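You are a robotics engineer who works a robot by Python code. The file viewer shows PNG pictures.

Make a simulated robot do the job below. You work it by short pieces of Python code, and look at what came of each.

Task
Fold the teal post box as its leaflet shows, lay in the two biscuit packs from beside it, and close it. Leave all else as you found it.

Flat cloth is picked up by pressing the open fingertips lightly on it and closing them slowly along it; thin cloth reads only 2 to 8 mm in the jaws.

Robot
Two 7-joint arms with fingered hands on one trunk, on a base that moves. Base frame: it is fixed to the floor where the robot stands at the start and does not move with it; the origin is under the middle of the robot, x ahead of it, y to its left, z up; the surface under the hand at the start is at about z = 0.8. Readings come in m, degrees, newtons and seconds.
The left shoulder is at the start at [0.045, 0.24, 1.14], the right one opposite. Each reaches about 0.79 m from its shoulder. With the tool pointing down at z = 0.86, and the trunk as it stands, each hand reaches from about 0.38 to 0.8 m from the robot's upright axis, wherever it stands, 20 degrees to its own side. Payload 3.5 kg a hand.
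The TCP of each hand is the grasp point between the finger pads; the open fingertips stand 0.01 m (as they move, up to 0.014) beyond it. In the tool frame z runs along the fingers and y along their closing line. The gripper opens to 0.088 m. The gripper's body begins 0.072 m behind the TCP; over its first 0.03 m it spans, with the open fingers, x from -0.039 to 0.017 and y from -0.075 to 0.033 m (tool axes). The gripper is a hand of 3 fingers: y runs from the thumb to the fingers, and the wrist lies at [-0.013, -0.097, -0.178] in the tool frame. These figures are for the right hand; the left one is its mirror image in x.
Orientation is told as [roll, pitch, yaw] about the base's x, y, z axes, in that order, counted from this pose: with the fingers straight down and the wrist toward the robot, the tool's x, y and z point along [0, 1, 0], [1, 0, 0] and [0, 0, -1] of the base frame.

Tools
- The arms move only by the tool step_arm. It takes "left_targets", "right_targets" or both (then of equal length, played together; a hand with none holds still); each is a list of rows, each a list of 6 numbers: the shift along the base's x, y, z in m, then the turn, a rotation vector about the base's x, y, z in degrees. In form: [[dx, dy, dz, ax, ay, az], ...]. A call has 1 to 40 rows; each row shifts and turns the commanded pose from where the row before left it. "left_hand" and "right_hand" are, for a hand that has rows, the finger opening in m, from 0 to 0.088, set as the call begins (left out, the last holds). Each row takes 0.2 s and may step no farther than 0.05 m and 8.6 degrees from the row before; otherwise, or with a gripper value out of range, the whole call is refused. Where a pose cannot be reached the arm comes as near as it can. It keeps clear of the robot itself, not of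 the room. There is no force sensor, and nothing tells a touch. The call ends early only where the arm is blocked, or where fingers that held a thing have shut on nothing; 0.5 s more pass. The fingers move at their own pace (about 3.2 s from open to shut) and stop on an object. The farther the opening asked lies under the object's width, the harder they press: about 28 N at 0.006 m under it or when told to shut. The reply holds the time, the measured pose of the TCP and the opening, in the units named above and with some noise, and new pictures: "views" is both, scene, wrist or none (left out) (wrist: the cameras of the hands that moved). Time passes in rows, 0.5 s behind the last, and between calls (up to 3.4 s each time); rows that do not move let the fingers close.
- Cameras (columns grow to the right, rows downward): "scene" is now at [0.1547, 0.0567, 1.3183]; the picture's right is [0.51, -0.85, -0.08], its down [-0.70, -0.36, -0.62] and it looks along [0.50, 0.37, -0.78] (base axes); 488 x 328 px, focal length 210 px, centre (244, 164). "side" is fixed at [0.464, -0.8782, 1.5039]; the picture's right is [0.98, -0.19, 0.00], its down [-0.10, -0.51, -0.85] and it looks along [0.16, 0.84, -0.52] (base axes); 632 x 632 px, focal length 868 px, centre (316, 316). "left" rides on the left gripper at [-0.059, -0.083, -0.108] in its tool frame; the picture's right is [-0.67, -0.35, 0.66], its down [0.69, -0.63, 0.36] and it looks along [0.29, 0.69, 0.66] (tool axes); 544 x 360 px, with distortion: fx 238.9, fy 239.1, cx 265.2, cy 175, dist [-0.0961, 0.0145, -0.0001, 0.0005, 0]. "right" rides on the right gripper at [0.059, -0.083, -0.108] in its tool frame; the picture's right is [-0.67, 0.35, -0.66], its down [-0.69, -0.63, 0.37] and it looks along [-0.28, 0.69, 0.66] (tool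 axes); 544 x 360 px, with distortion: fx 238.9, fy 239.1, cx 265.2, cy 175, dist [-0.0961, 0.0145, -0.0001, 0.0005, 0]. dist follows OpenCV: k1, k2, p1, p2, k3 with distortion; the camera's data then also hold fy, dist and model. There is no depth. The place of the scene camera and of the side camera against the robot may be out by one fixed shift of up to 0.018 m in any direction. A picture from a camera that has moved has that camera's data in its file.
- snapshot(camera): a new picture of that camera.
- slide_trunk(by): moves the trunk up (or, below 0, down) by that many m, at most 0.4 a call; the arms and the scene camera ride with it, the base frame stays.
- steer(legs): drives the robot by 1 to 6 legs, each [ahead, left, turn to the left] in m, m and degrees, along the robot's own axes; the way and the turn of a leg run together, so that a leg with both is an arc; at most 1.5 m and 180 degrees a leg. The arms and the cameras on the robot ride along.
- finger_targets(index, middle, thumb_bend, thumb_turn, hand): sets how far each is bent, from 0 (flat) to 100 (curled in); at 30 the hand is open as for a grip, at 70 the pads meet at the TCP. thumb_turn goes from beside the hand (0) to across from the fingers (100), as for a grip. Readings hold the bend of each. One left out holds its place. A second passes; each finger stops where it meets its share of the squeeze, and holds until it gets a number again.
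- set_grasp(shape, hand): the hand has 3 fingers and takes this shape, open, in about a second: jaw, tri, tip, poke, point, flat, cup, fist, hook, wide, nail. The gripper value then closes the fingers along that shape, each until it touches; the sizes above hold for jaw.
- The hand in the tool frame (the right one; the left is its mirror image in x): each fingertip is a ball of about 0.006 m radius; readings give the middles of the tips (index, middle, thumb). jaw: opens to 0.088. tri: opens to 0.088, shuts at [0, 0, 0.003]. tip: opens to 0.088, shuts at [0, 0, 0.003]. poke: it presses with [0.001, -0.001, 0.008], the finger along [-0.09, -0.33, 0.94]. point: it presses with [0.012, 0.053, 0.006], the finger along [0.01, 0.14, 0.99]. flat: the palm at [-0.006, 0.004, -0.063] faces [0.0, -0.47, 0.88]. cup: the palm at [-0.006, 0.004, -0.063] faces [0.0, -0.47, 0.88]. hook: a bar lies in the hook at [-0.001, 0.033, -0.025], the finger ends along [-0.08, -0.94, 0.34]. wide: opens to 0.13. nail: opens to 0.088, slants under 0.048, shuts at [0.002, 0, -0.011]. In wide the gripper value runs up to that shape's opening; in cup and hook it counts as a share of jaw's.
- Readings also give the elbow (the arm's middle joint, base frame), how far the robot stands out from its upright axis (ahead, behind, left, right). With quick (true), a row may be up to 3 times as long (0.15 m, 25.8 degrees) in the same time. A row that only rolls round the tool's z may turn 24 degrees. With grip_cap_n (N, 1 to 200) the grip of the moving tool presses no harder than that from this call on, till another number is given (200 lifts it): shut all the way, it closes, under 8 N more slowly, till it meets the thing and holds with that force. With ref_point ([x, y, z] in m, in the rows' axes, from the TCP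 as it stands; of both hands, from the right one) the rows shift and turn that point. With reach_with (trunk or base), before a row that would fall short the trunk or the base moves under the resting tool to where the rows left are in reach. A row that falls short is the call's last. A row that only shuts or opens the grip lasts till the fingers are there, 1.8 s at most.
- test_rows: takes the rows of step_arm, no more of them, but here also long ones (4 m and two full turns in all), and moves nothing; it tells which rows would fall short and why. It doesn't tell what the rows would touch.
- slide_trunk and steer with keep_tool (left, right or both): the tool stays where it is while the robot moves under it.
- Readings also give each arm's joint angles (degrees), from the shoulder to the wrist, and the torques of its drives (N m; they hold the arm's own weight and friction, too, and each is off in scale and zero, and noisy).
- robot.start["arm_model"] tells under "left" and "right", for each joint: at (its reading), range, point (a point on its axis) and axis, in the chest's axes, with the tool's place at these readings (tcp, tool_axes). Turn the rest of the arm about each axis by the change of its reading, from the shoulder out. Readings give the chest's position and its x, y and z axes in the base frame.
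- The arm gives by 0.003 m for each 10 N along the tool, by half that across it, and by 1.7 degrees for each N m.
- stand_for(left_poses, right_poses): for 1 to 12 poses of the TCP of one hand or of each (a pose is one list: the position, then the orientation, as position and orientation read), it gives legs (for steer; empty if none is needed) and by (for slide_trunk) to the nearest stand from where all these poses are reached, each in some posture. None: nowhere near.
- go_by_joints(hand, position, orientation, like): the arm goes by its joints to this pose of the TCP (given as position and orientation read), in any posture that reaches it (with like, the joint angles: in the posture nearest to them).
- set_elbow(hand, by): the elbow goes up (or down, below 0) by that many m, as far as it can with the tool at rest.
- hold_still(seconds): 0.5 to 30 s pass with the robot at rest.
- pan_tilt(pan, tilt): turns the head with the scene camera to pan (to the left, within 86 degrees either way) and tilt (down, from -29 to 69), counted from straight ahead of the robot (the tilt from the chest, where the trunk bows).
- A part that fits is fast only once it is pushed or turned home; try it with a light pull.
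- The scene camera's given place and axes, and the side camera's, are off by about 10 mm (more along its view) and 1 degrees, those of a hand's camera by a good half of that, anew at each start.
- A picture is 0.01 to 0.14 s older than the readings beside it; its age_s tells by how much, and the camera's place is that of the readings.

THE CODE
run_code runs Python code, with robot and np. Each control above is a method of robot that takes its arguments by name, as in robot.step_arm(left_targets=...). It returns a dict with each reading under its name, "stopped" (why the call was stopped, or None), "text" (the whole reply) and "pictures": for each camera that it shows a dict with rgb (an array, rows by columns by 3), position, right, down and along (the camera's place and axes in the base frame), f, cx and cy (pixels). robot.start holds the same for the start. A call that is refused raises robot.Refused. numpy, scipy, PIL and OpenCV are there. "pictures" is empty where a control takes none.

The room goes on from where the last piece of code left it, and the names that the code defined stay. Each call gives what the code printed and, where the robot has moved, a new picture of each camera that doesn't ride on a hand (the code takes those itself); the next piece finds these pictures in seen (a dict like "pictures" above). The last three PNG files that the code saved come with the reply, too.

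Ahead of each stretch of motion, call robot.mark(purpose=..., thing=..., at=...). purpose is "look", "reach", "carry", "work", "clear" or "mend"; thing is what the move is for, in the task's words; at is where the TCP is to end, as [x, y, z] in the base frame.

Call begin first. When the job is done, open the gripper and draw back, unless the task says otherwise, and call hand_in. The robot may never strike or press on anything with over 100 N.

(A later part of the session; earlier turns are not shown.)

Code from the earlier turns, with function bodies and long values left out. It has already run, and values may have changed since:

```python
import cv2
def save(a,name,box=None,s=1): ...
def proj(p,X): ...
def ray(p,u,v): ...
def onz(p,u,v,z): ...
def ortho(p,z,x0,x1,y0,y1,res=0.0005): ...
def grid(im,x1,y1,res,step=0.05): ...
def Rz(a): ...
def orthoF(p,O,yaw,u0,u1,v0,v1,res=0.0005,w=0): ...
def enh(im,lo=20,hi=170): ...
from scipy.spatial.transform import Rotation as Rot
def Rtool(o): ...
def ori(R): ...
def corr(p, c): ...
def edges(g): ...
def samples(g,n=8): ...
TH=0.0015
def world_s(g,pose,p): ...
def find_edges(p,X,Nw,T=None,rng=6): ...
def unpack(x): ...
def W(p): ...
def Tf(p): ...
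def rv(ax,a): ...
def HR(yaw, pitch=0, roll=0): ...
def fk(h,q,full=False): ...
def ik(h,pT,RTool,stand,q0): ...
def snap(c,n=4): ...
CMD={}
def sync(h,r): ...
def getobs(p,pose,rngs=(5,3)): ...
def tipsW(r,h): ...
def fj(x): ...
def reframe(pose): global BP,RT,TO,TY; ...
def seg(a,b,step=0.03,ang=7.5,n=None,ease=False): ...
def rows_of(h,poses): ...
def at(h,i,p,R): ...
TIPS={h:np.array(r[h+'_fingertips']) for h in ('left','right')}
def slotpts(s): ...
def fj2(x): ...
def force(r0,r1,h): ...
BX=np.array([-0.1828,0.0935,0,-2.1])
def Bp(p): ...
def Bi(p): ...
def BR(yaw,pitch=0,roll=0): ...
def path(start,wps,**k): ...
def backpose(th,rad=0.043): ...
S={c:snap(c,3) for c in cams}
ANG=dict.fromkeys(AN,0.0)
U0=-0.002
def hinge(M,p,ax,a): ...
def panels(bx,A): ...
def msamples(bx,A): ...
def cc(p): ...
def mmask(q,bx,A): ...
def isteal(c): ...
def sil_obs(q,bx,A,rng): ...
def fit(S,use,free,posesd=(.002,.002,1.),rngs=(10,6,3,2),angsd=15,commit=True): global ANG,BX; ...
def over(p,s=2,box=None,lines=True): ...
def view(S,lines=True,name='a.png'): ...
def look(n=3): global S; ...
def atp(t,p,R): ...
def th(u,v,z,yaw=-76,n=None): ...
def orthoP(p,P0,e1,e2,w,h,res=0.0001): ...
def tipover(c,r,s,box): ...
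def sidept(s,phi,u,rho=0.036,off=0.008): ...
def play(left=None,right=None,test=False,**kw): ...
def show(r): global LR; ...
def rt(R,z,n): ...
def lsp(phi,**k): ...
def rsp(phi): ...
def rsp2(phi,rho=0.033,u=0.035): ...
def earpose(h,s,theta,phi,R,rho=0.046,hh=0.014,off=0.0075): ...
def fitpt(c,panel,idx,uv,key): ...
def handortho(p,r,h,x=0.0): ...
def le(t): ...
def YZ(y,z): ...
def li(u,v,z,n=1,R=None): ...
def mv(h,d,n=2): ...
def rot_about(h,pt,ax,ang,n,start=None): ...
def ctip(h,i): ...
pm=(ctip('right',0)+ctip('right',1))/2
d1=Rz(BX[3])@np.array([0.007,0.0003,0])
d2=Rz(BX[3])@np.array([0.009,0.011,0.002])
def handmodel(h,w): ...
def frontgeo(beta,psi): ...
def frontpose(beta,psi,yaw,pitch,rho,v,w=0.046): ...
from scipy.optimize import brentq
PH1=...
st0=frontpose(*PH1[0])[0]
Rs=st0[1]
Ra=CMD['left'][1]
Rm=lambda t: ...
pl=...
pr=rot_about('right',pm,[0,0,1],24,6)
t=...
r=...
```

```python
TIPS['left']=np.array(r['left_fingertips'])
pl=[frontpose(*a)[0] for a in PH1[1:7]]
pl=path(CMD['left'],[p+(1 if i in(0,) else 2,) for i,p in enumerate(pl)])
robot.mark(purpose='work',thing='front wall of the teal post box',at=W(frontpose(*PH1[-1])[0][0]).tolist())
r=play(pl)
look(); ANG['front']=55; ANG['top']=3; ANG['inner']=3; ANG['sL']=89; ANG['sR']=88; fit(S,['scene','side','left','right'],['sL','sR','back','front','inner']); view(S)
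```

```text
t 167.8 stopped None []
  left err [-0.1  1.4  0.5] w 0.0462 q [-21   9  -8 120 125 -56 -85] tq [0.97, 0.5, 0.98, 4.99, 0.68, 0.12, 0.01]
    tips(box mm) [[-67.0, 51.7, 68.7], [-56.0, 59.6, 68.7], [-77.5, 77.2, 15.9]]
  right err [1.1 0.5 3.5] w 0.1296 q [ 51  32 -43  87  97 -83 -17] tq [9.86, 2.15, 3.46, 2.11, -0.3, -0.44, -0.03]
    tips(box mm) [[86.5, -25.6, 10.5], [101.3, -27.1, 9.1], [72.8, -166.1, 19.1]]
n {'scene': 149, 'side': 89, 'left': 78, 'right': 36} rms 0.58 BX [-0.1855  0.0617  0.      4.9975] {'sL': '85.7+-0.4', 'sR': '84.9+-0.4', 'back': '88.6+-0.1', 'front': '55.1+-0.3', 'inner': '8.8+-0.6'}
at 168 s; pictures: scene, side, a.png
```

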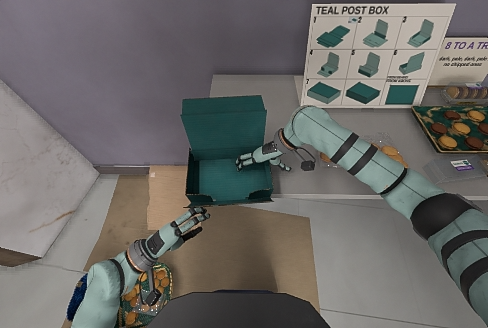

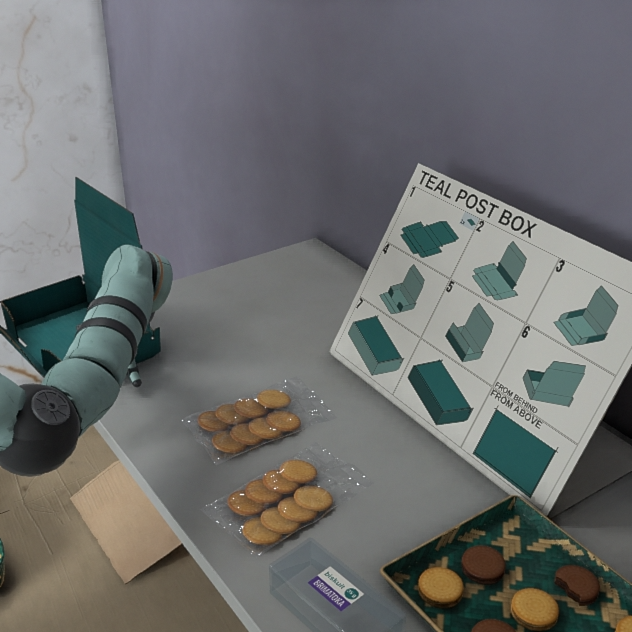

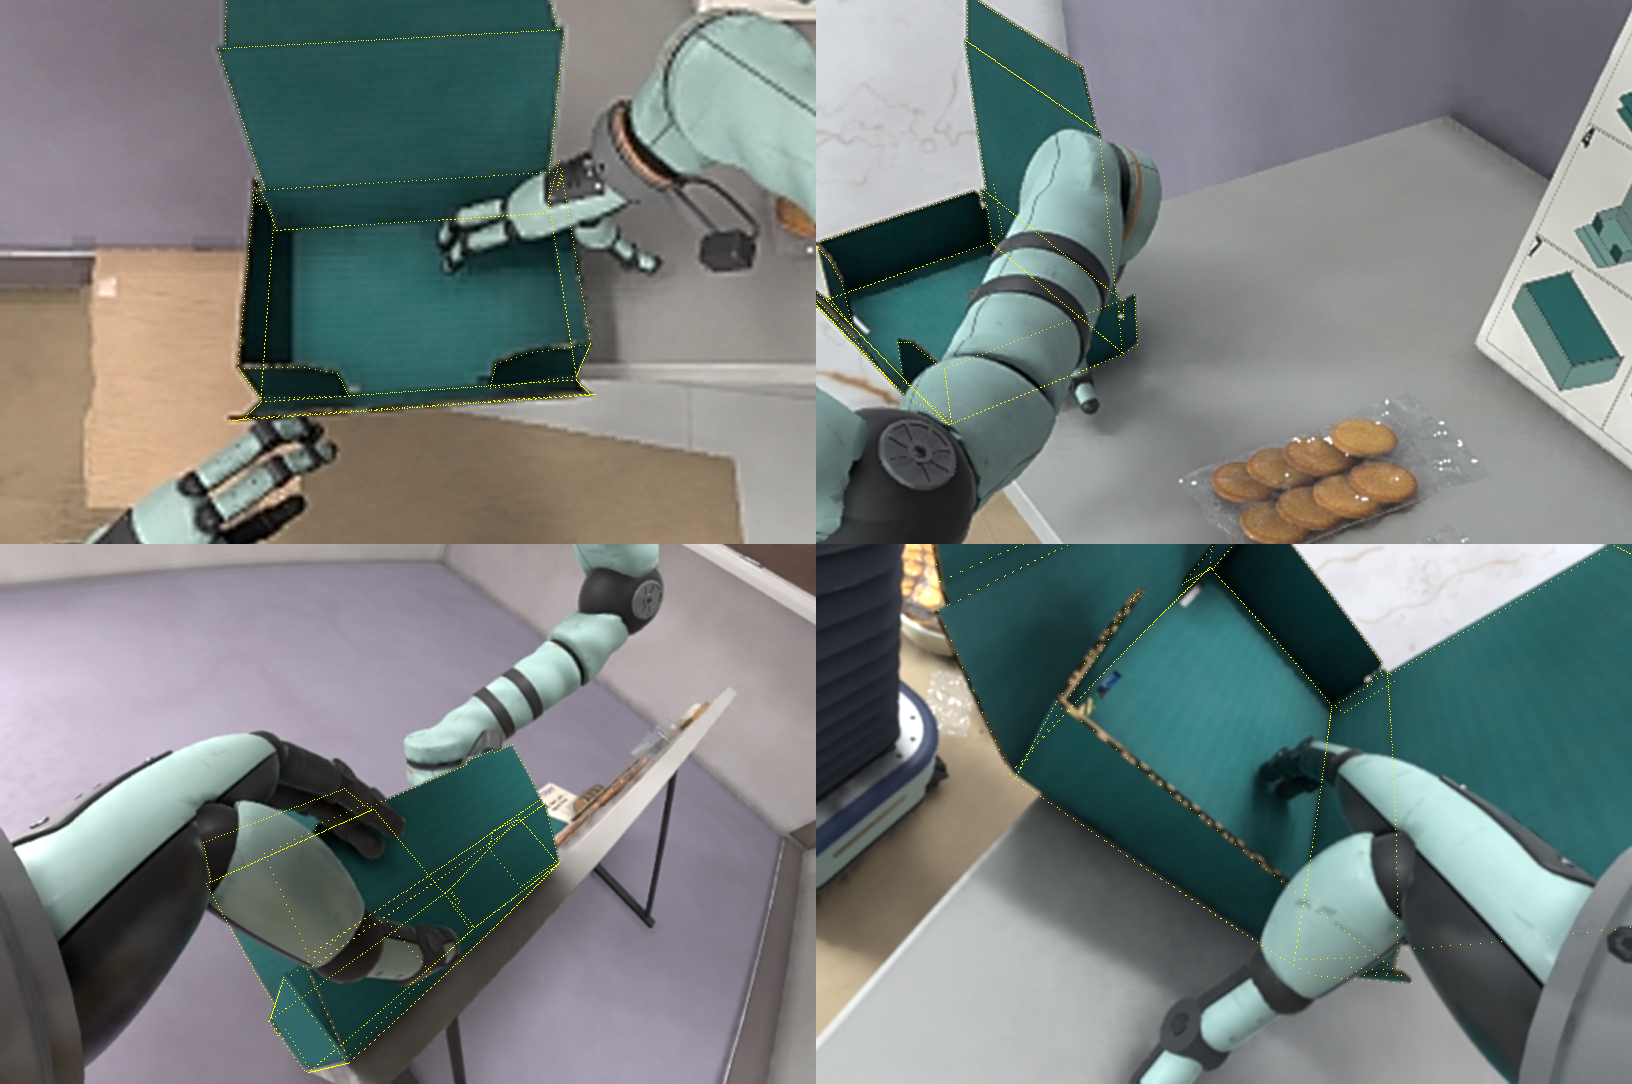

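```python
PH2=[(63,17,-60,60,.031,.060),(71,22,-64,57,.031,.067),(78,27,-68,54,.031,.074),(83,30,-72,52,.031,.080),(87,32,-76,50,.031,.084)]
for a in PH2:
    q,g,tip,th_=frontpose(*a); print(a,round(g,4),tip.round(3),th_.round(3))
pl=path(CMD['left'],[frontpose(*a)[0]+(2,) for a in PH2])
pr=rot_about('right',pm,[0,0,1],-17,4); pr+=[pr[-1]]*4+rot_about('right',pm,[0,0,1],-5.5,3,start=pr[-1])
r=play(pl,pr)
look(); ANG['front']=85; ANG['top']=16; ANG['inner']=18; ANG['sL']=85; ANG['sR']=90; ANG['eL']=89; ANG['eR']=89; fit(S,['scene','side','left','right'],['sL','sR','back','front','inner']); view(S)
```

```text
(63, 17, -60, 60, 0.031, 0.06) 0.0345 [-0.046  0.06   0.078] [-0.062  0.084  0.028]
(71, 22, -64, 57, 0.031, 0.067) 0.0239 [-0.031  0.067  0.084] [-0.046  0.095  0.036]
(78, 27, -68, 54, 0.031, 0.074) 0.0141 [-0.017  0.074  0.088] [-0.032  0.105  0.041]
(83, 30, -72, 52, 0.031, 0.08) 0.0065 [-0.008  0.08   0.089] [-0.021  0.113  0.043]
(87, 32, -76, 50, 0.031, 0.084) -0.0001 [0.    0.084 0.089] [-0.011  0.12   0.044]
t 170.3 stopped None []
  left err [-0.1  1.9  1.6] w 0.0458 q [  2  34  -7 114 129 -63 -59] tq [4.68, 4.92, 3.27, 4.03, 0.34, 0.51, 0.0]
    tips(box mm) [[-6.4, 84.2, 90.5], [6.9, 87.4, 89.8], [-10.7, 122.6, 45.1]]
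  right err [2.8 1.  3.7] w 0.1295 q [ 45  34 -44 102  78 -80  14] tq [7.12, 2.15, 3.32, 1.71, -0.02, -0.51, -0.06]
    tips(box mm) [[89.6, -22.7, 10.5], [103.5, -30.1, 8.8], [24.1, -147.7, 19.6]]
n {'scene': 144, 'side': 98, 'left': 86, 'right': 36} rms 0.7 BX [-0.1827  0.0649  0.      2.9798] {'sL': '86.1+-0.5', 'sR': '92.3+-0.5', 'back': '88.6+-0.1', 'front': '92.7+-0.6', 'inner': '-6.0+-1.4'}
at 170 s; pictures: scene, side, a.png
```

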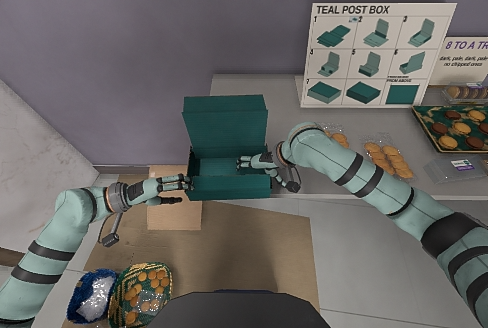

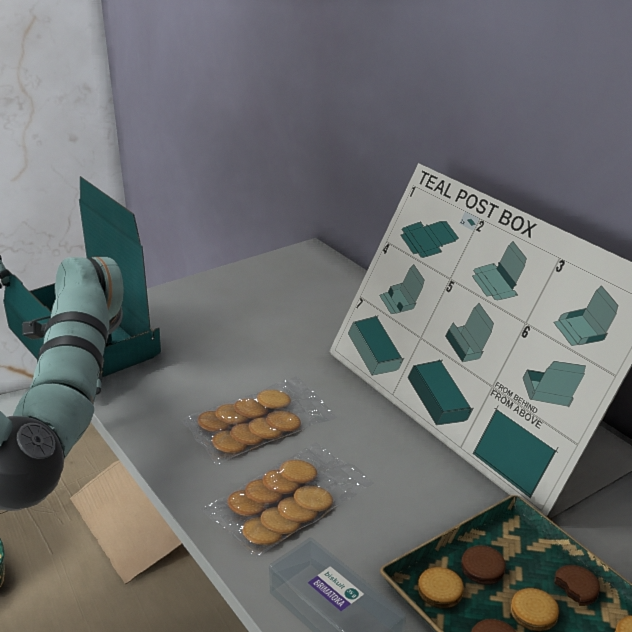

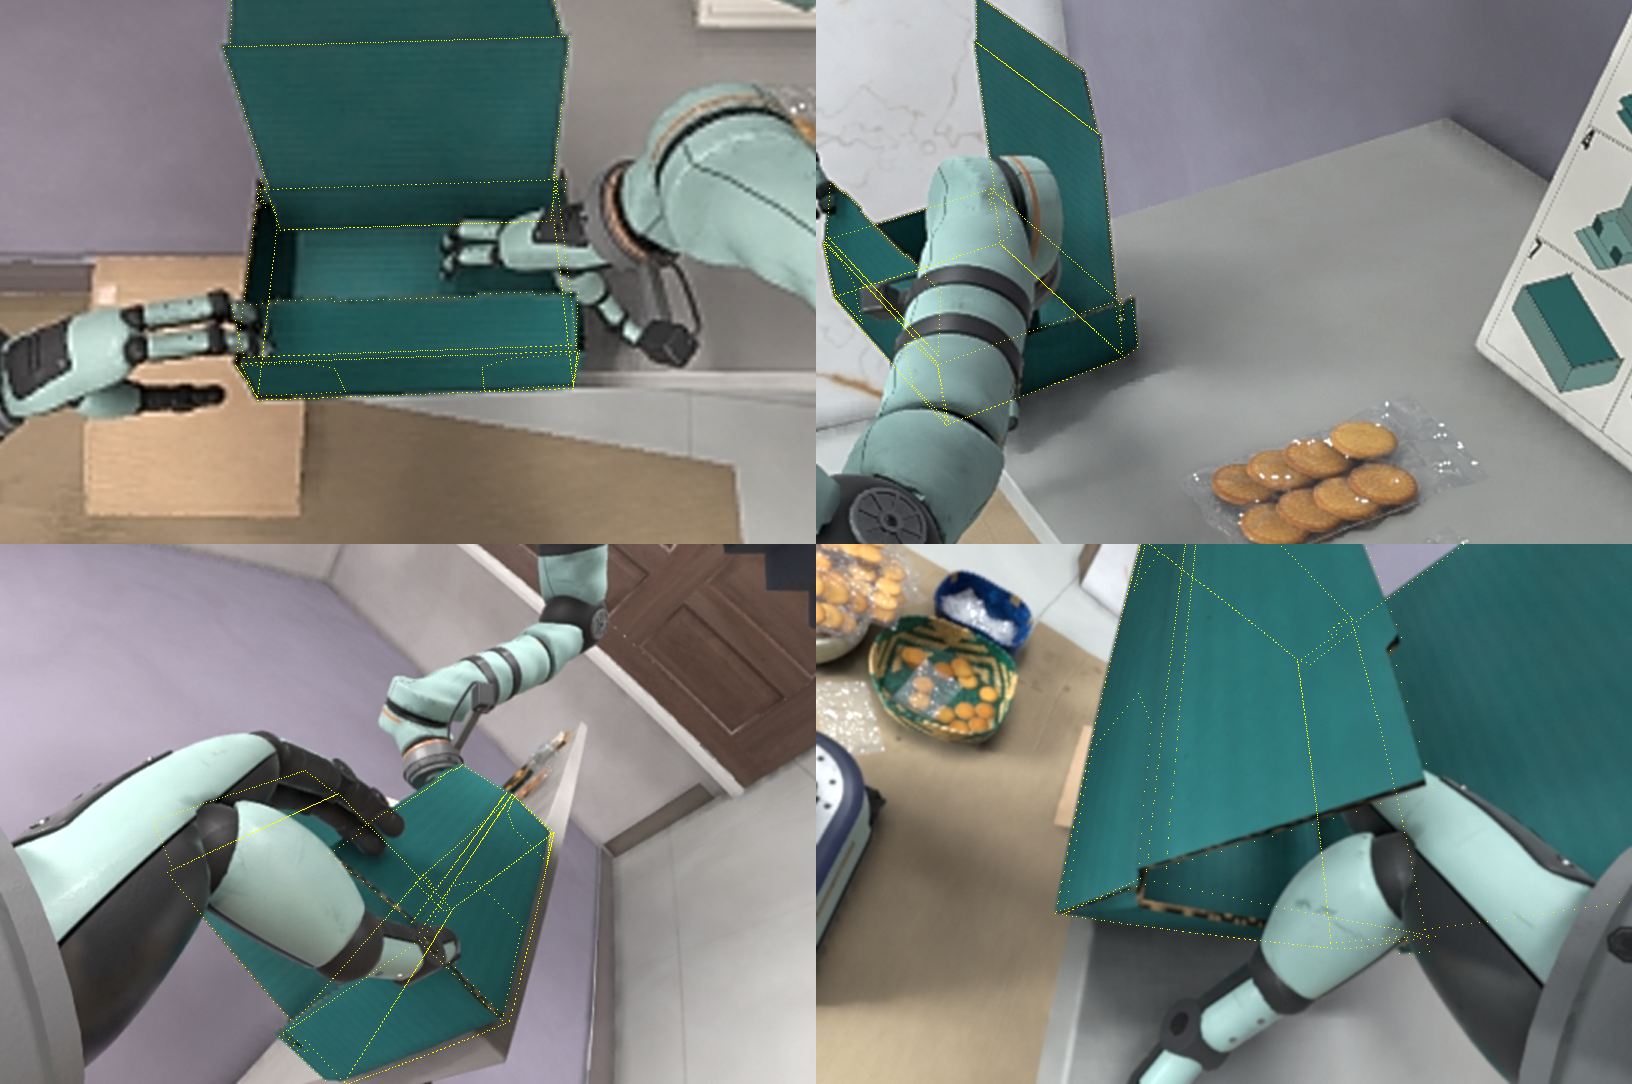

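```python
ANG['top']=5; ANG['inner']=6; fit(S,['scene','side','left','right'],['sL','sR','back','front','top','inner'],rngs=(5,3,2))
save(np.hstack([over(S['right'],8,(150,150,270,270),False),over(S['right'],8,(150,150,270,270),True)]),'a.png')
save(over(S['left'],5,(170,130,390,360),False),'b.png')
show(r)
```

```text
n {'scene': 144, 'side': 97, 'left': 86, 'right': 36} rms 0.68 BX [-0.1825  0.0651  0.      2.9583] {'sL': '86.2+-0.5', 'sR': '92.3+-0.5', 'back': '88.6+-0.1', 'front': '92.6+-0.7', 'top': '20.5+-6.9', 'inner': '-10.7+-7.1'}
t 170.3 stopped None []
  left err [-0.1  1.9  1.6] w 0.0458 q [  2  34  -7 114 129 -63 -59] tq [4.68, 4.92, 3.27, 4.03, 0.34, 0.51, 0.0]
    tips(box mm) [[-12.6, 80.7, 90.5], [0.6, 84.4, 89.8], [-18.2, 119.0, 45.1]]
  right err [2.8 1.  3.7] w 0.1295 q [ 45  34 -44 102  78 -80  14] tq [7.12, 2.15, 3.32, 1.71, -0.02, -0.51, -0.06]
    tips(box mm) [[87.3, -22.7, 10.5], [101.3, -29.7, 8.8], [26.2, -150.0, 19.6]]
at 170 s; pictures: a.png, b.png
```

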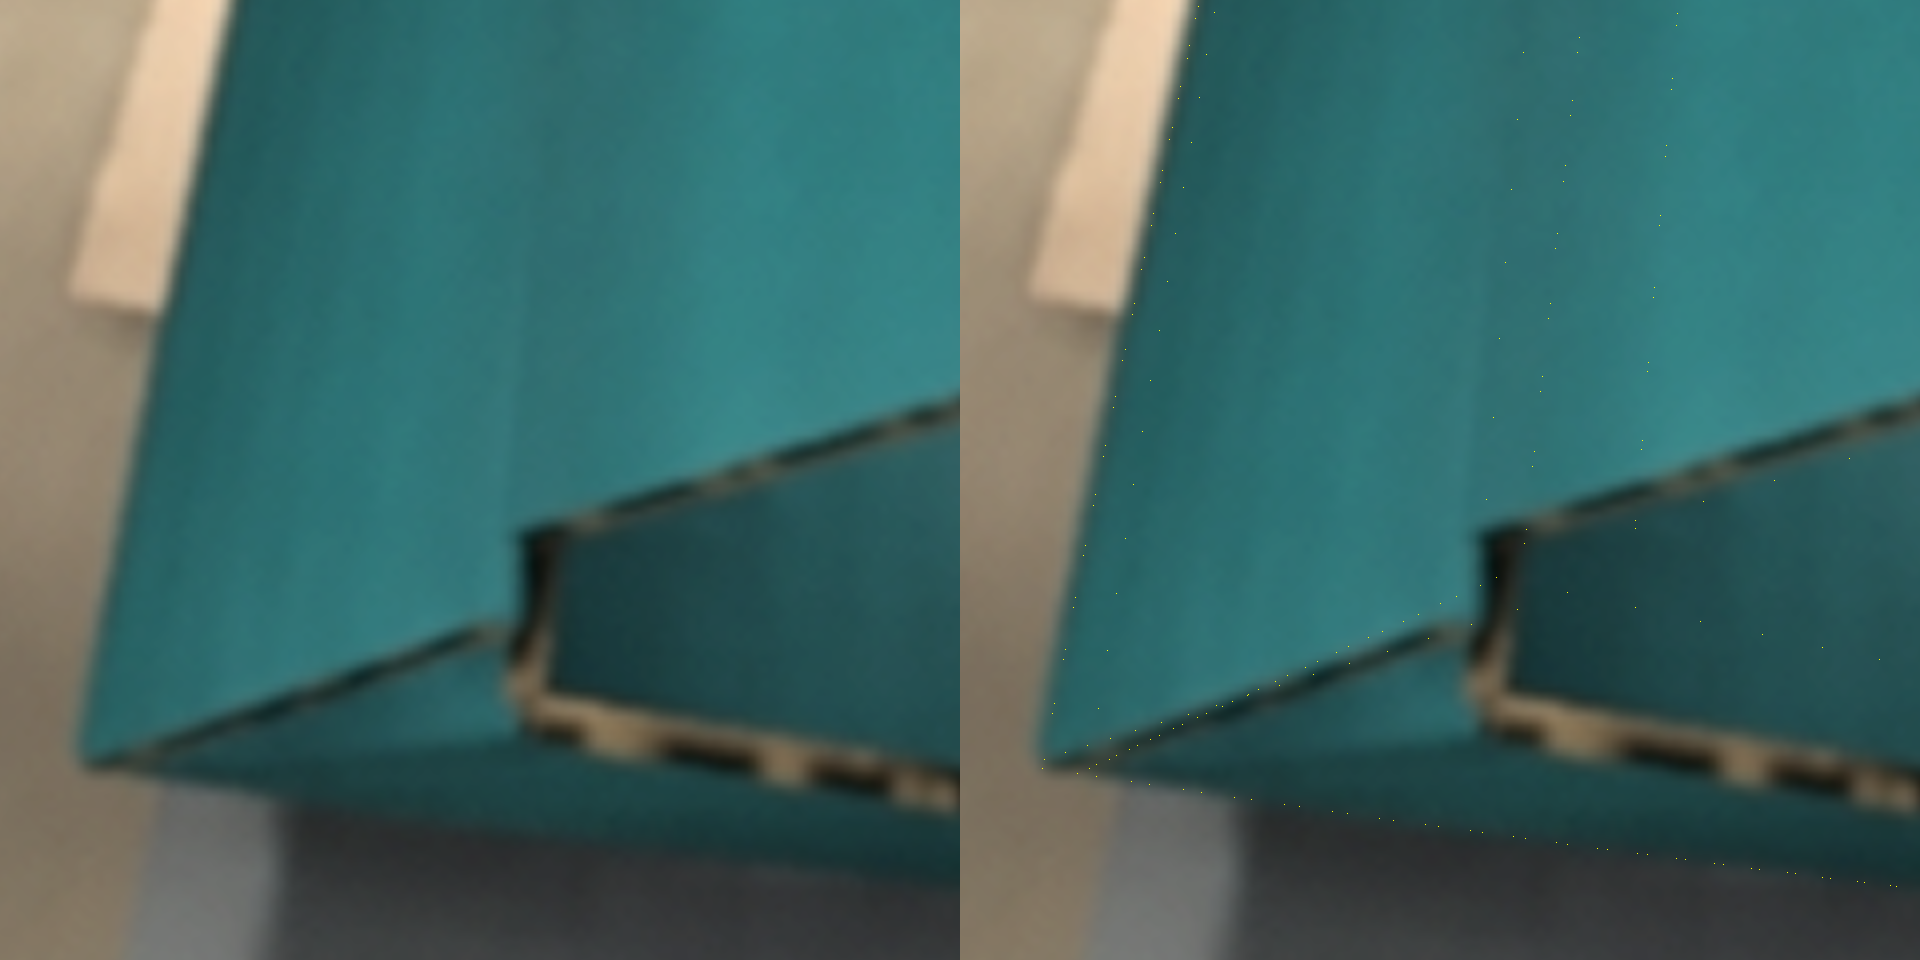

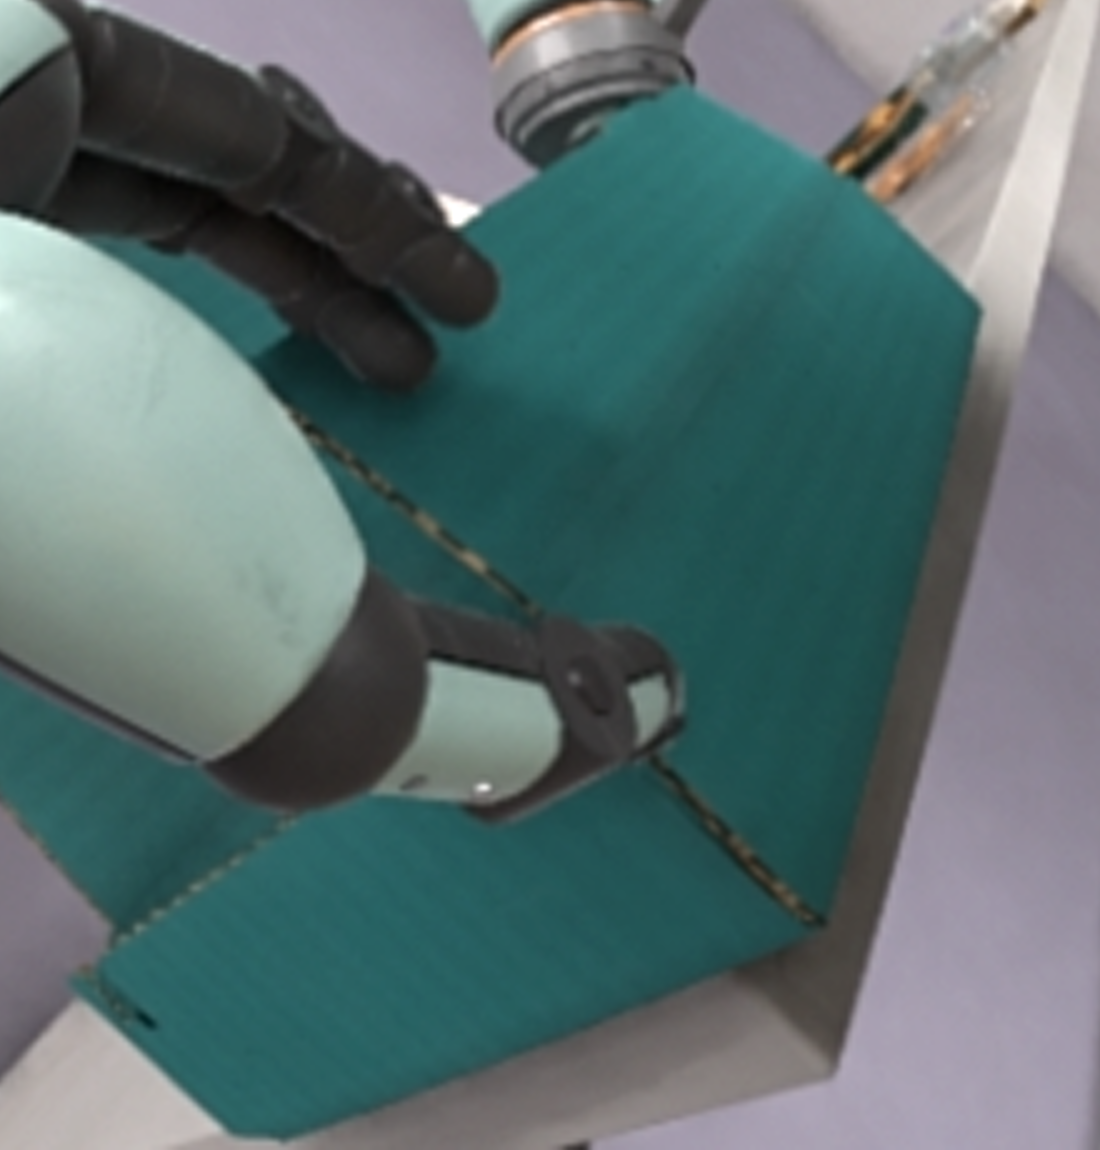

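```python
pr=rot_about('right',pm,[0,0,1],20,5); pr=[(p+[0,0,-0.0025*min(1,max(0,i-1)/3)],R) for i,(p,R) in enumerate(pr)]; pm=pm+[0,0,-0.0025]
PH3=[(92,20,-84,50,.034,.084),(92,30,-90,49,.035,.084),(92,40,-94,48,.036,.084)]
for a in PH3:
    q,g,tip,th_=frontpose(*a); print(a,tip.round(3),th_.round(3))
pl=[CMD['left']]*4+path(CMD['left'],[frontpose(*a)[0]+(2,) for a in PH3])
robot.mark(purpose='work',thing='inner front wall of the teal post box',at=W(pl[-1][0]).tolist())
r=play(pl,pr)
look(); ANG['top']=20; ANG['inner']=15; fit(S,['scene','side','left','right'],['sL','sR','back','front','inner']); view(S); show(r)
```

```text
(92, 20, -84, 50, 0.034, 0.084) [0.001 0.084 0.092] [-0.005  0.121  0.048]
(92, 30, -90, 49, 0.035, 0.084) [0.009 0.084 0.092] [0.007 0.122 0.048]
(92, 40, -94, 48, 0.036, 0.084) [0.016 0.084 0.09 ] [0.017 0.123 0.047]
t 172.8 stopped None []
  left err [-0.2  0.9  1.6] w 0.0461 q [ 20  39 -14  94 149 -86 -58] tq [8.35, 6.45, 4.47, 3.21, 0.35, 0.57, 0.04]
    tips(box mm) [[9.6, 85.4, 92.0], [22.7, 84.7, 92.0], [17.5, 124.7, 47.9]]
  right err [1.  0.3 5.1] w 0.1295 q [ 50  33 -43  89  96 -82 -15] tq [6.72, 1.07, 0.03, 0.93, -0.46, -0.89, -0.1]
    tips(box mm) [[85.4, -26.0, 10.4], [101.0, -27.9, 8.7], [70.1, -166.5, 17.5]]
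n {'scene': 153, 'side': 95, 'left': 85, 'right': 53} rms 0.66 BX [-0.1825  0.0657  0.      2.7684] {'sL': '87.2+-0.6', 'sR': '85.9+-0.3', 'back': '88.7+-0.1', 'front': '92.1+-0.1', 'inner': '20.3+-0.5'}
t 172.8 stopped None []
  left err [-0.2  0.9  1.6] w 0.0461 q [ 20  39 -14  94 149 -86 -58] tq [8.35, 6.45, 4.47, 3.21, 0.35, 0.57, 0.04]
    tips(box mm) [[9.2, 84.8, 92.0], [22.4, 84.1, 92.0], [17.0, 124.1, 47.9]]
  right err [1.  0.3 5.1] w 0.1295 q [ 50  33 -43  89  96 -82 -15] tq [6.72, 1.07, 0.03, 0.93, -0.46, -0.89, -0.1]
    tips(box mm) [[85.5, -26.3, 10.4], [101.1, -28.2, 8.7], [70.6, -166.9, 17.5]]
at 173 s; pictures: scene, side, a.png
```

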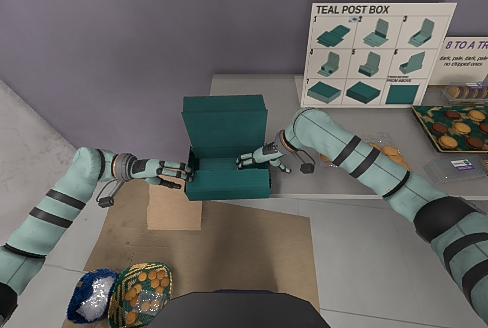

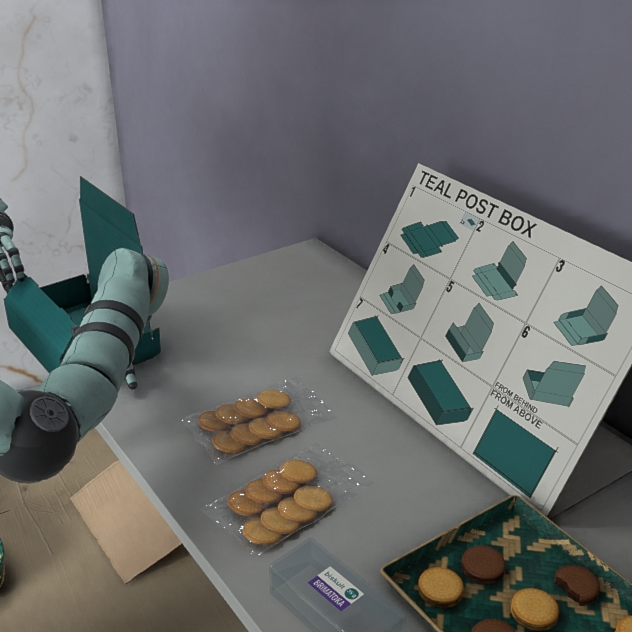

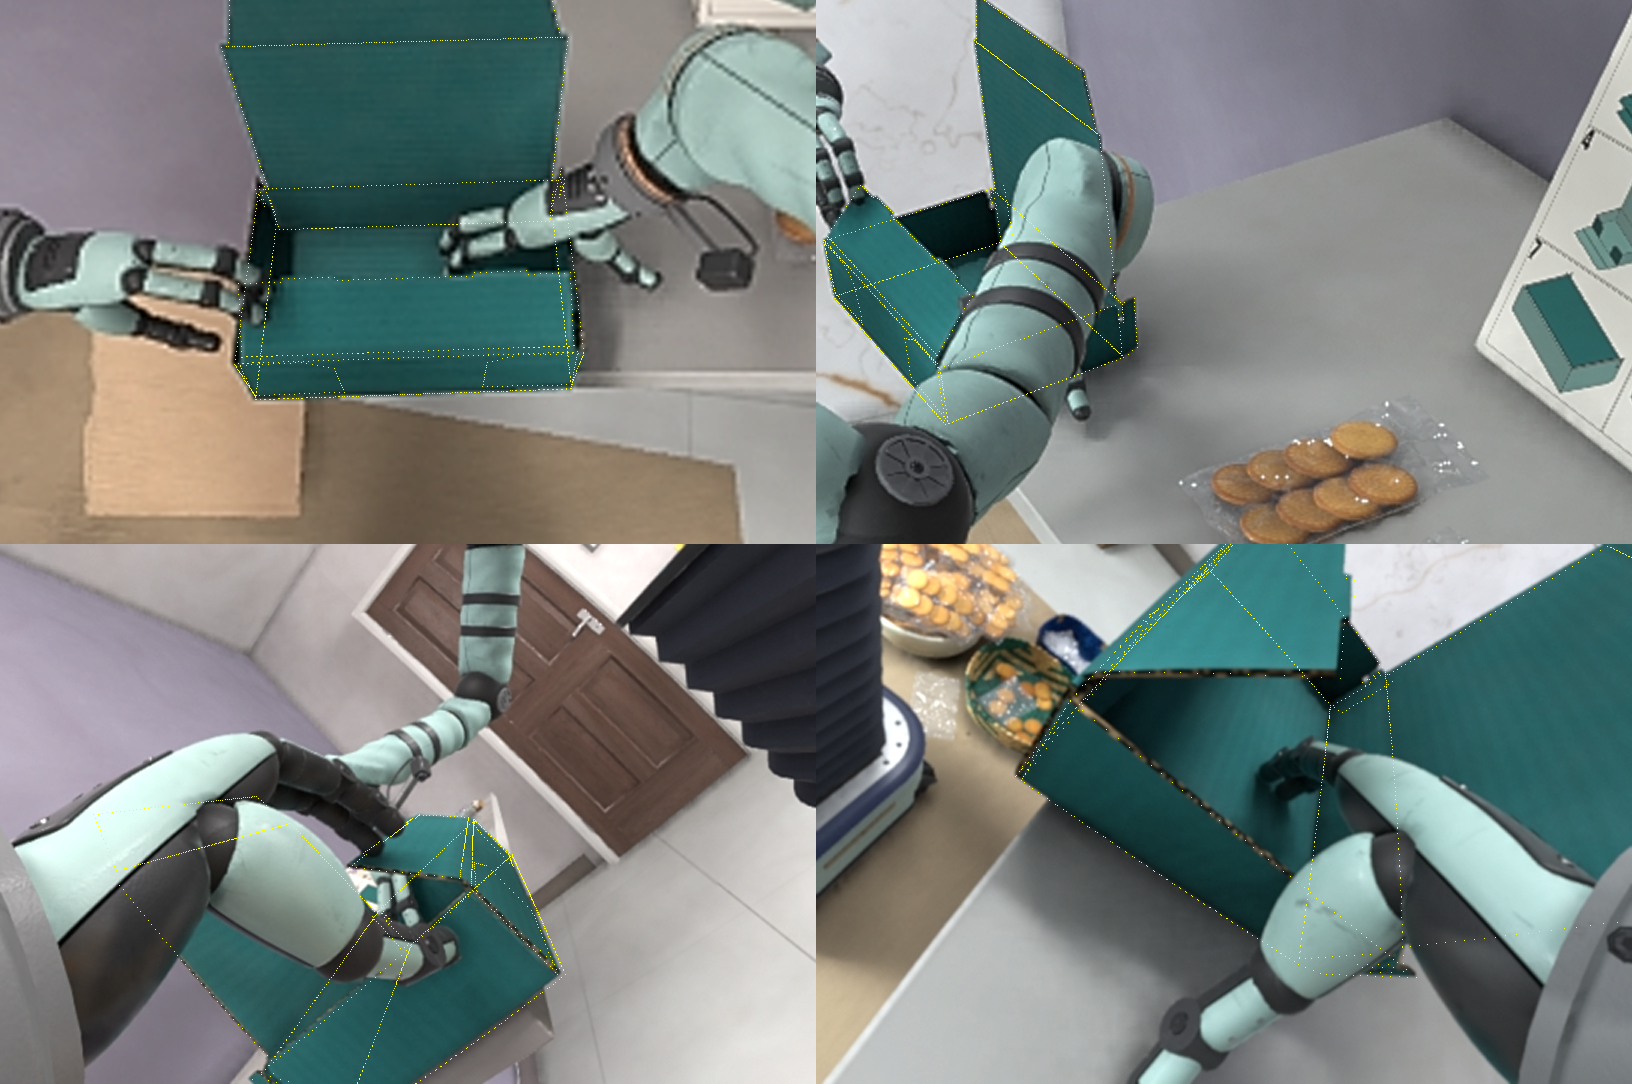

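```python
pl=seg(CMD['left'],at('left',1,ctip('left',1)+Rz(BX[3])@np.array([0.001,-0.004,-0.001]),BR(-94,58.5,0)),n=4)
r=play(pl)
look(); ANG['sL']=90; ANG['sR']=88; fit(S,['scene','side','left','right'],['sL','sR','back','front','inner']); show(r)
def overz(c,box,s):
    q=cc(S[c]); im=over(S[c],s,box,False).copy()
    for k,(V,n) in panels(BX,ANG).items():
        for i in range(len(V)):
            D=W(np.linspace(V[i],V[(i+1)%len(V)],max(2,int(np.linalg.norm(V[i]-V[(i+1)%len(V)])/0.002))))
            for u in (proj(q,D)-box[:2])*s:
                if 0<u[0]<im.shape[1] and 0<u[1]<im.shape[0]: cv2.circle(im,(int(u[0]),int(u[1])),1,(255,255,0),-1)
    return im
save(overz('right',(120,40,420,300),4),'a.png'); save(overz('left',(200,140,420,340),5),'b.png')
```

```text
t 174.1 stopped None []
  left err [-0.7  1.9  0.5] w 0.0462 q [ 20  33 -12  88 157 -92 -62] tq [8.29, 4.67, 2.92, 3.19, 0.02, 0.36, 0.03]
    tips(box mm) [[9.8, 81.6, 89.8], [23.0, 81.0, 89.8], [17.1, 112.5, 39.3]]
  right err [1.2 0.3 5.2] w 0.1295 q [ 50  33 -43  89  95 -82 -14] tq [6.54, 0.56, 0.35, 1.55, -0.13, -0.88, -0.17]
    tips(box mm) [[85.8, -26.4, 10.5], [100.5, -28.0, 9.5], [70.7, -167.0, 17.6]]
n {'scene': 152, 'side': 92, 'left': 98, 'right': 48} rms 0.68 BX [-0.1826  0.0655  0.      2.7945] {'sL': '87.7+-0.6', 'sR': '85.8+-0.4', 'back': '88.6+-0.1', 'front': '91.9+-0.1', 'inner': '21.9+-0.5'}
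t 174.1 stopped None []
  left err [-0.7  1.9  0.5] w 0.0462 q [ 20  33 -12  88 157 -92 -62] tq [8.29, 4.67, 2.92, 3.19, 0.02, 0.36, 0.03]
    tips(box mm) [[10.0, 81.8, 89.8], [23.2, 81.1, 89.8], [17.3, 112.6, 39.3]]
  right err [1.2 0.3 5.2] w 0.1295 q [ 50  33 -43  89  95 -82 -14] tq [6.54, 0.56, 0.35, 1.55, -0.13, -0.88, -0.17]
    tips(box mm) [[85.9, -26.3, 10.5], [100.6, -27.9, 9.5], [70.7, -166.8, 17.6]]
at 174 s; pictures: scene, side, a.png, b.png
```

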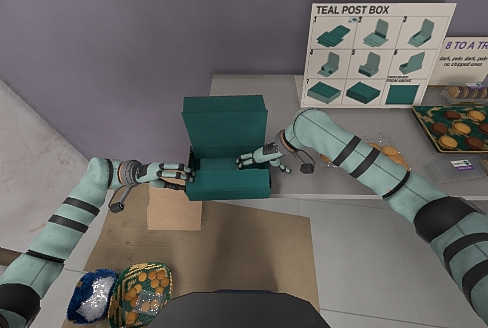

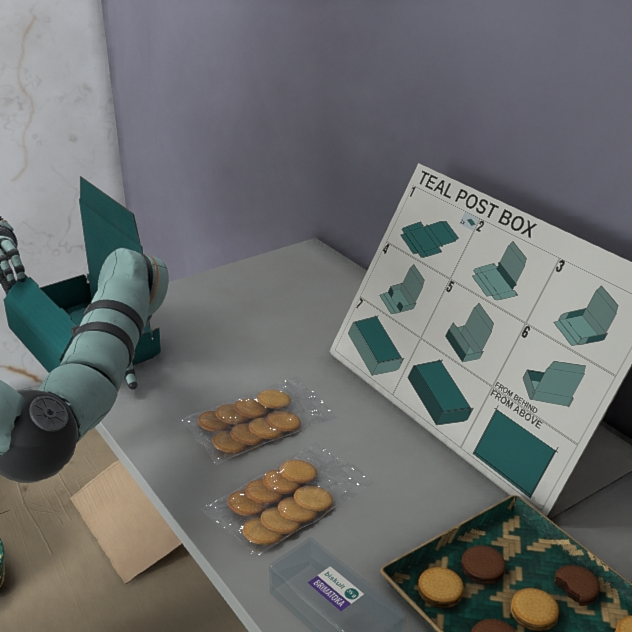

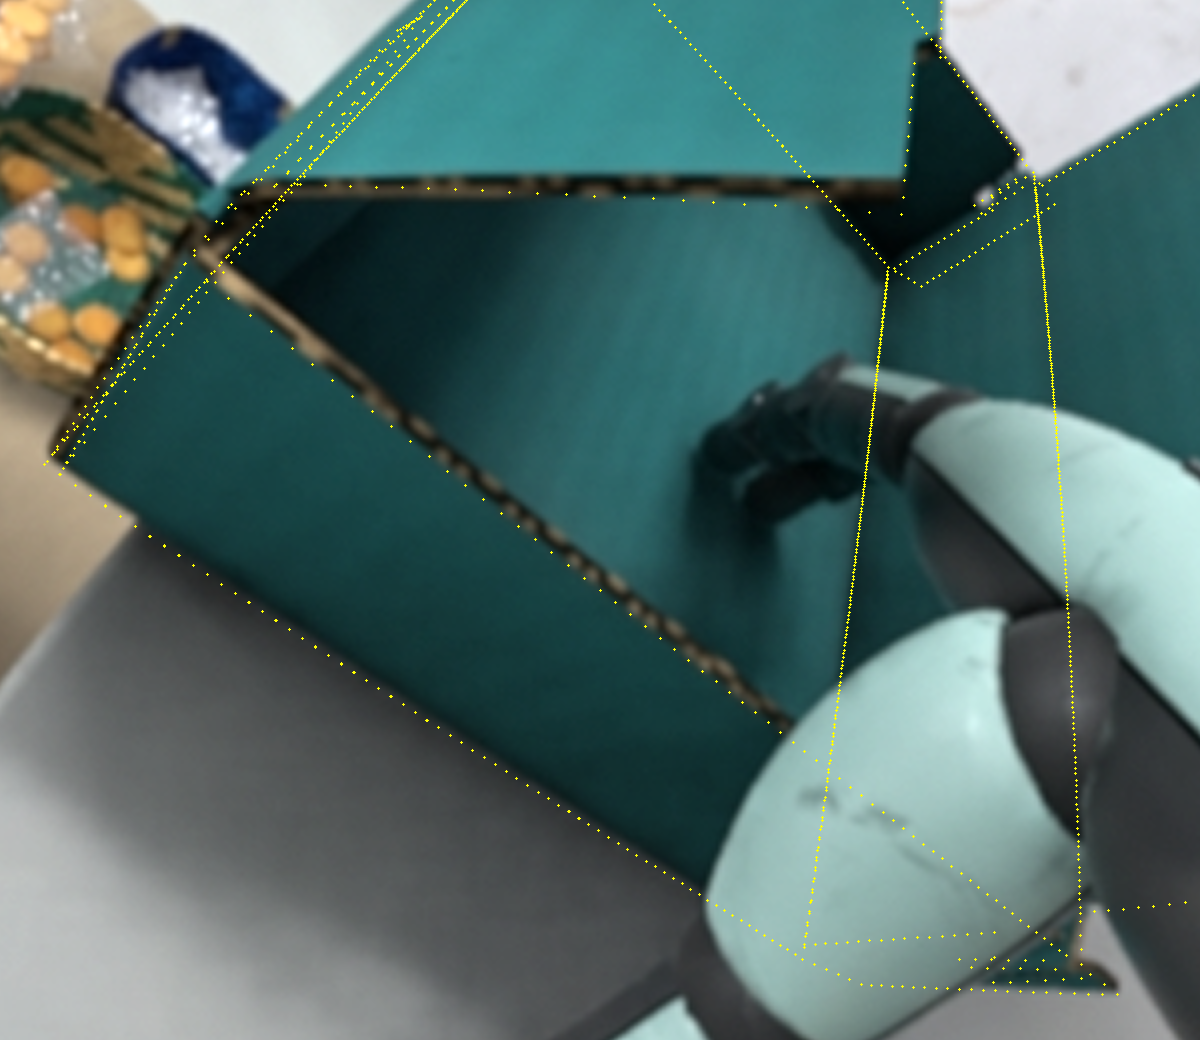

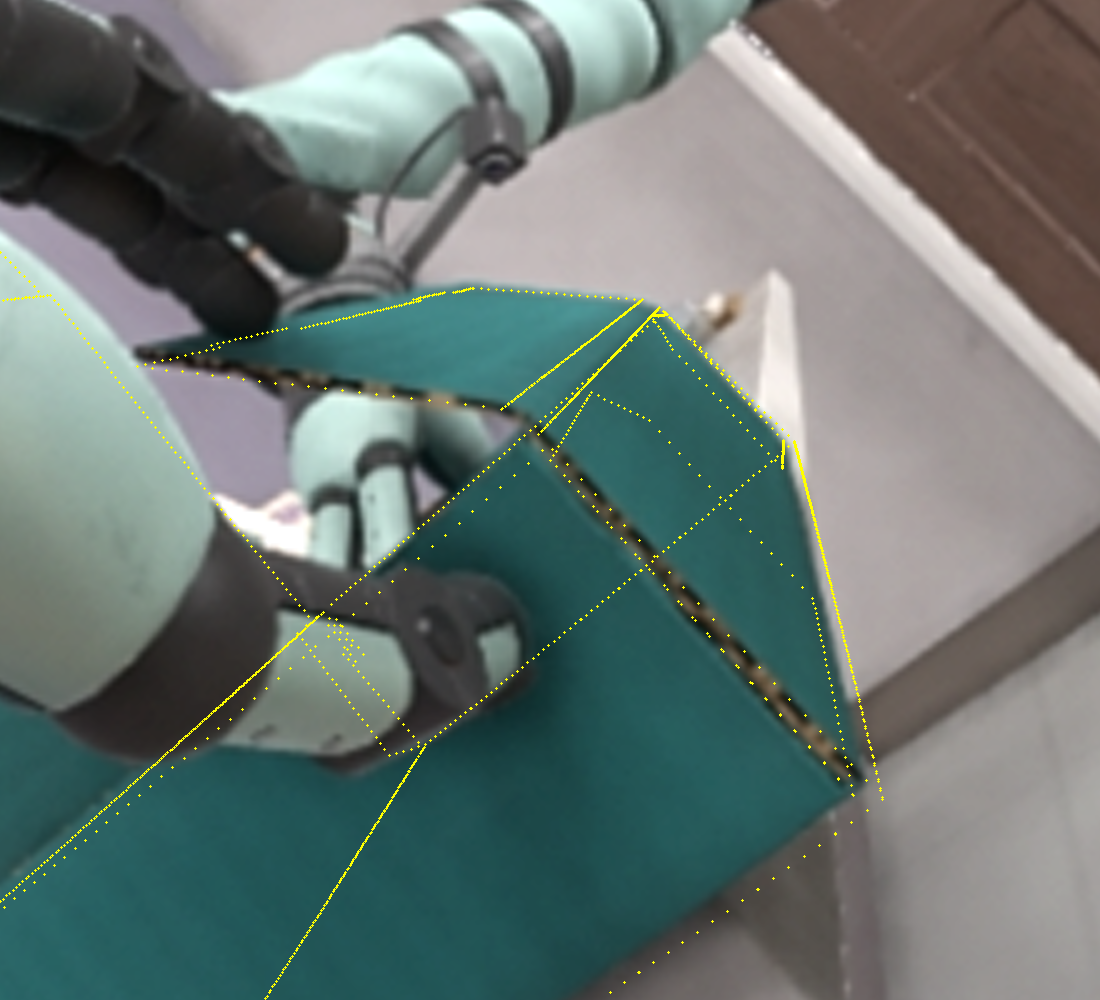

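```python
PH4=[(92,44,-92,46,.036,.082),(92,49,-68,42,.036,.080),(92,55,-48,40,.036,.074),(92,64,-32,38,.036,.064),(92,76,-20,36,.036,.054),(92,88,-12,34,.036,.046)]
for a in PH4:
    q,g,tip,th_=frontpose(*a); print(a,round(g,4),tip.round(3),th_.round(3))
p0=mv('left',[0,-0.0022,0],1)
pl=p0+p0+path(p0[-1],[frontpose(*a)[0]+(n,) for a,n in zip(PH4,(2,3,3,3,3,3))])
r=play(pl)
look(); ANG['top']=44; ANG['inner']=44; ANG['sL']=90; fit(S,['scene','side','left','right'],['sL','sR','back','front','inner']); show(r); view(S)
```

```text
(92, 44, -92, 46, 0.036, 0.082) -0.0267 [0.019 0.082 0.089] [0.019 0.122 0.047]
(92, 49, -68, 42, 0.036, 0.08) -0.0119 [0.023 0.08  0.086] [0.005 0.119 0.048]
(92, 55, -48, 40, 0.036, 0.074) -0.0029 [0.027 0.074 0.083] [-0.004  0.106  0.046]
(92, 64, -32, 38, 0.036, 0.064) 0.0006 [0.032 0.064 0.077] [-0.008  0.087  0.042]
(92, 76, -20, 36, 0.036, 0.054) 0.0007 [0.037 0.054 0.069] [-0.008  0.068  0.035]
(92, 88, -12, 34, 0.036, 0.046) 0.0003 [0.039 0.046 0.061] [-0.008  0.054  0.029]
19 rows: left hand would fall short: row 19 (row 19: the arm would meet the robot's body; short by 0.005 m and 3.0 degrees; another posture of the arm reaches the last pose; with reach_with the robot looks for a place from which the rows are in reach)
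Traceback (most recent call last):
  File "code69", line 7, in <module>
    r=play(pl)
  File "code38", line 10, in play
    raise RuntimeError('not in reach')
RuntimeError: not in reach
at 174 s; pictures: scene, side
```

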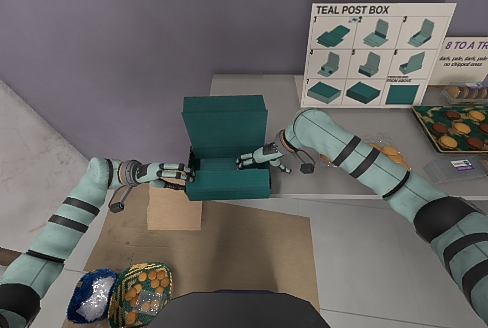

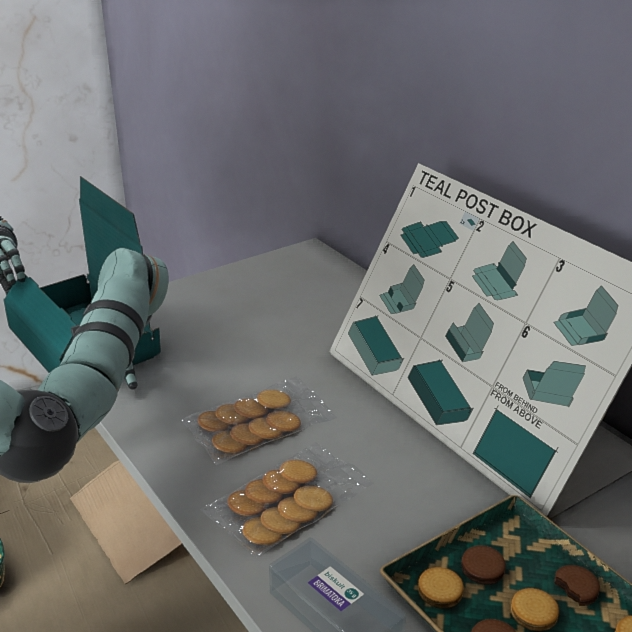

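```python
PH4=[(92,43,-92,46,.036,.083),(92,45,-68,42,.036,.084),(92,49,-48,41,.036,.082),(92,60,-36,40,.035,.070),(92,74,-28,38,.034,.062),(92,88,-24,33,.033,.058)]
for a in PH4:
    q,g,tip,th_=frontpose(*a); print(a,round(g,4),tip.round(3),th_.round(3))
pl=p0+p0+path(p0[-1],[frontpose(*a)[0]+(n,) for a,n in zip(PH4,(2,3,3,3,3,3))])
rest=path(pl[-1],[(Bp([0.013,0.064,0.032]),BR(-20,18,0)),(Bp([0.002,0.06,0.022]),BR(-12,0,0)),(Bp([0.002,0.06,0.02]),BR(-3,0,0))])
print(len(pl)); t=play(pl+rest,test=True)
```

```text
(92, 43, -92, 46, 0.036, 0.083) -0.026 [0.019 0.083 0.089] [0.018 0.123 0.047]
(92, 45, -68, 42, 0.036, 0.084) -0.0092 [0.02  0.084 0.088] [0.002 0.123 0.049]
(92, 49, -48, 41, 0.036, 0.082) 0.0003 [0.023 0.082 0.086] [-0.007  0.113  0.048]
(92, 60, -36, 40, 0.035, 0.07) 0.0008 [0.029 0.07  0.079] [-0.008  0.094  0.042]
(92, 74, -28, 38, 0.034, 0.062) -0.0002 [0.034 0.062 0.07 ] [-0.007  0.082  0.035]
(92, 88, -24, 33, 0.033, 0.058) 0.0012 [0.036 0.058 0.061] [-0.009  0.076  0.03 ]
19
27 rows: every row is in reach
at 174 s; pictures: scene, side
```

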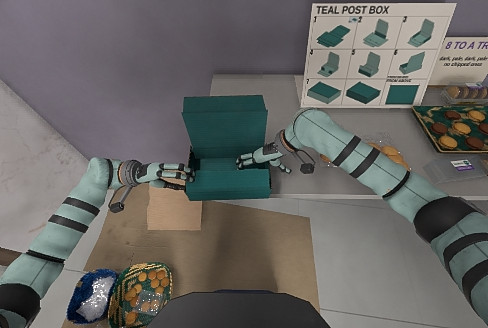

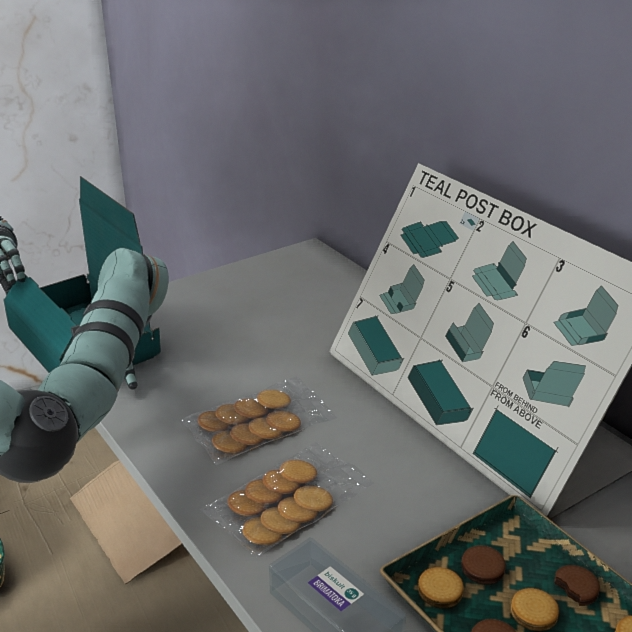

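```python
robot.mark(purpose='work',thing='inner front wall of the teal post box',at=W(pl[-1][0]).tolist())
r=play(pl)
look(); ANG['top']=44; ANG['inner']=44; ANG['sL']=90; fit(S,['scene','side','left','right'],['sL','sR','back','front','inner']); show(r); view(S)
```

```text
t 178.4 stopped None []
  left err [-0.2  0.9  0.8] w 0.0461 q [-10   1 -17 133  22 -54   3] tq [1.71, -0.76, 0.07, 3.8, 0.09, 0.19, 0.0]
    tips(box mm) [[33.6, 52.8, 62.0], [40.9, 64.2, 62.4], [-10.0, 77.7, 29.8]]
  right err [1.1 0.5 4.9] w 0.1295 q [ 50  33 -43  89  96 -82 -15] tq [7.21, 2.11, 0.72, 0.67, -0.51, -1.05, -0.09]
    tips(box mm) [[85.6, -26.0, 10.1], [99.9, -27.3, 9.9], [70.9, -166.6, 17.4]]
n {'scene': 132, 'side': 89, 'left': 84, 'right': 46} rms 0.68 BX [-0.1824  0.0676  0.      2.5842] {'sL': '90.1+-0.4', 'sR': '87.4+-0.3', 'back': '88.6+-0.1', 'front': '91.7+-0.2', 'inner': '43.8+-0.6'}
t 178.4 stopped None []
  left err [-0.2  0.9  0.8] w 0.0461 q [-10   1 -17 133  22 -54   3] tq [1.71, -0.76, 0.07, 3.8, 0.09, 0.19, 0.0]
    tips(box mm) [[33.1, 50.8, 62.0], [40.3, 62.3, 62.4], [-10.6, 75.5, 29.8]]
  right err [1.1 0.5 4.9] w 0.1295 q [ 50  33 -43  89  96 -82 -15] tq [7.21, 2.11, 0.72, 0.67, -0.51, -1.05, -0.09]
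    tips(box mm) [[85.3, -27.8, 10.1], [99.7, -29.0, 9.9], [71.2, -168.4, 17.4]]
at 178 s; pictures: scene, side, a.png
```

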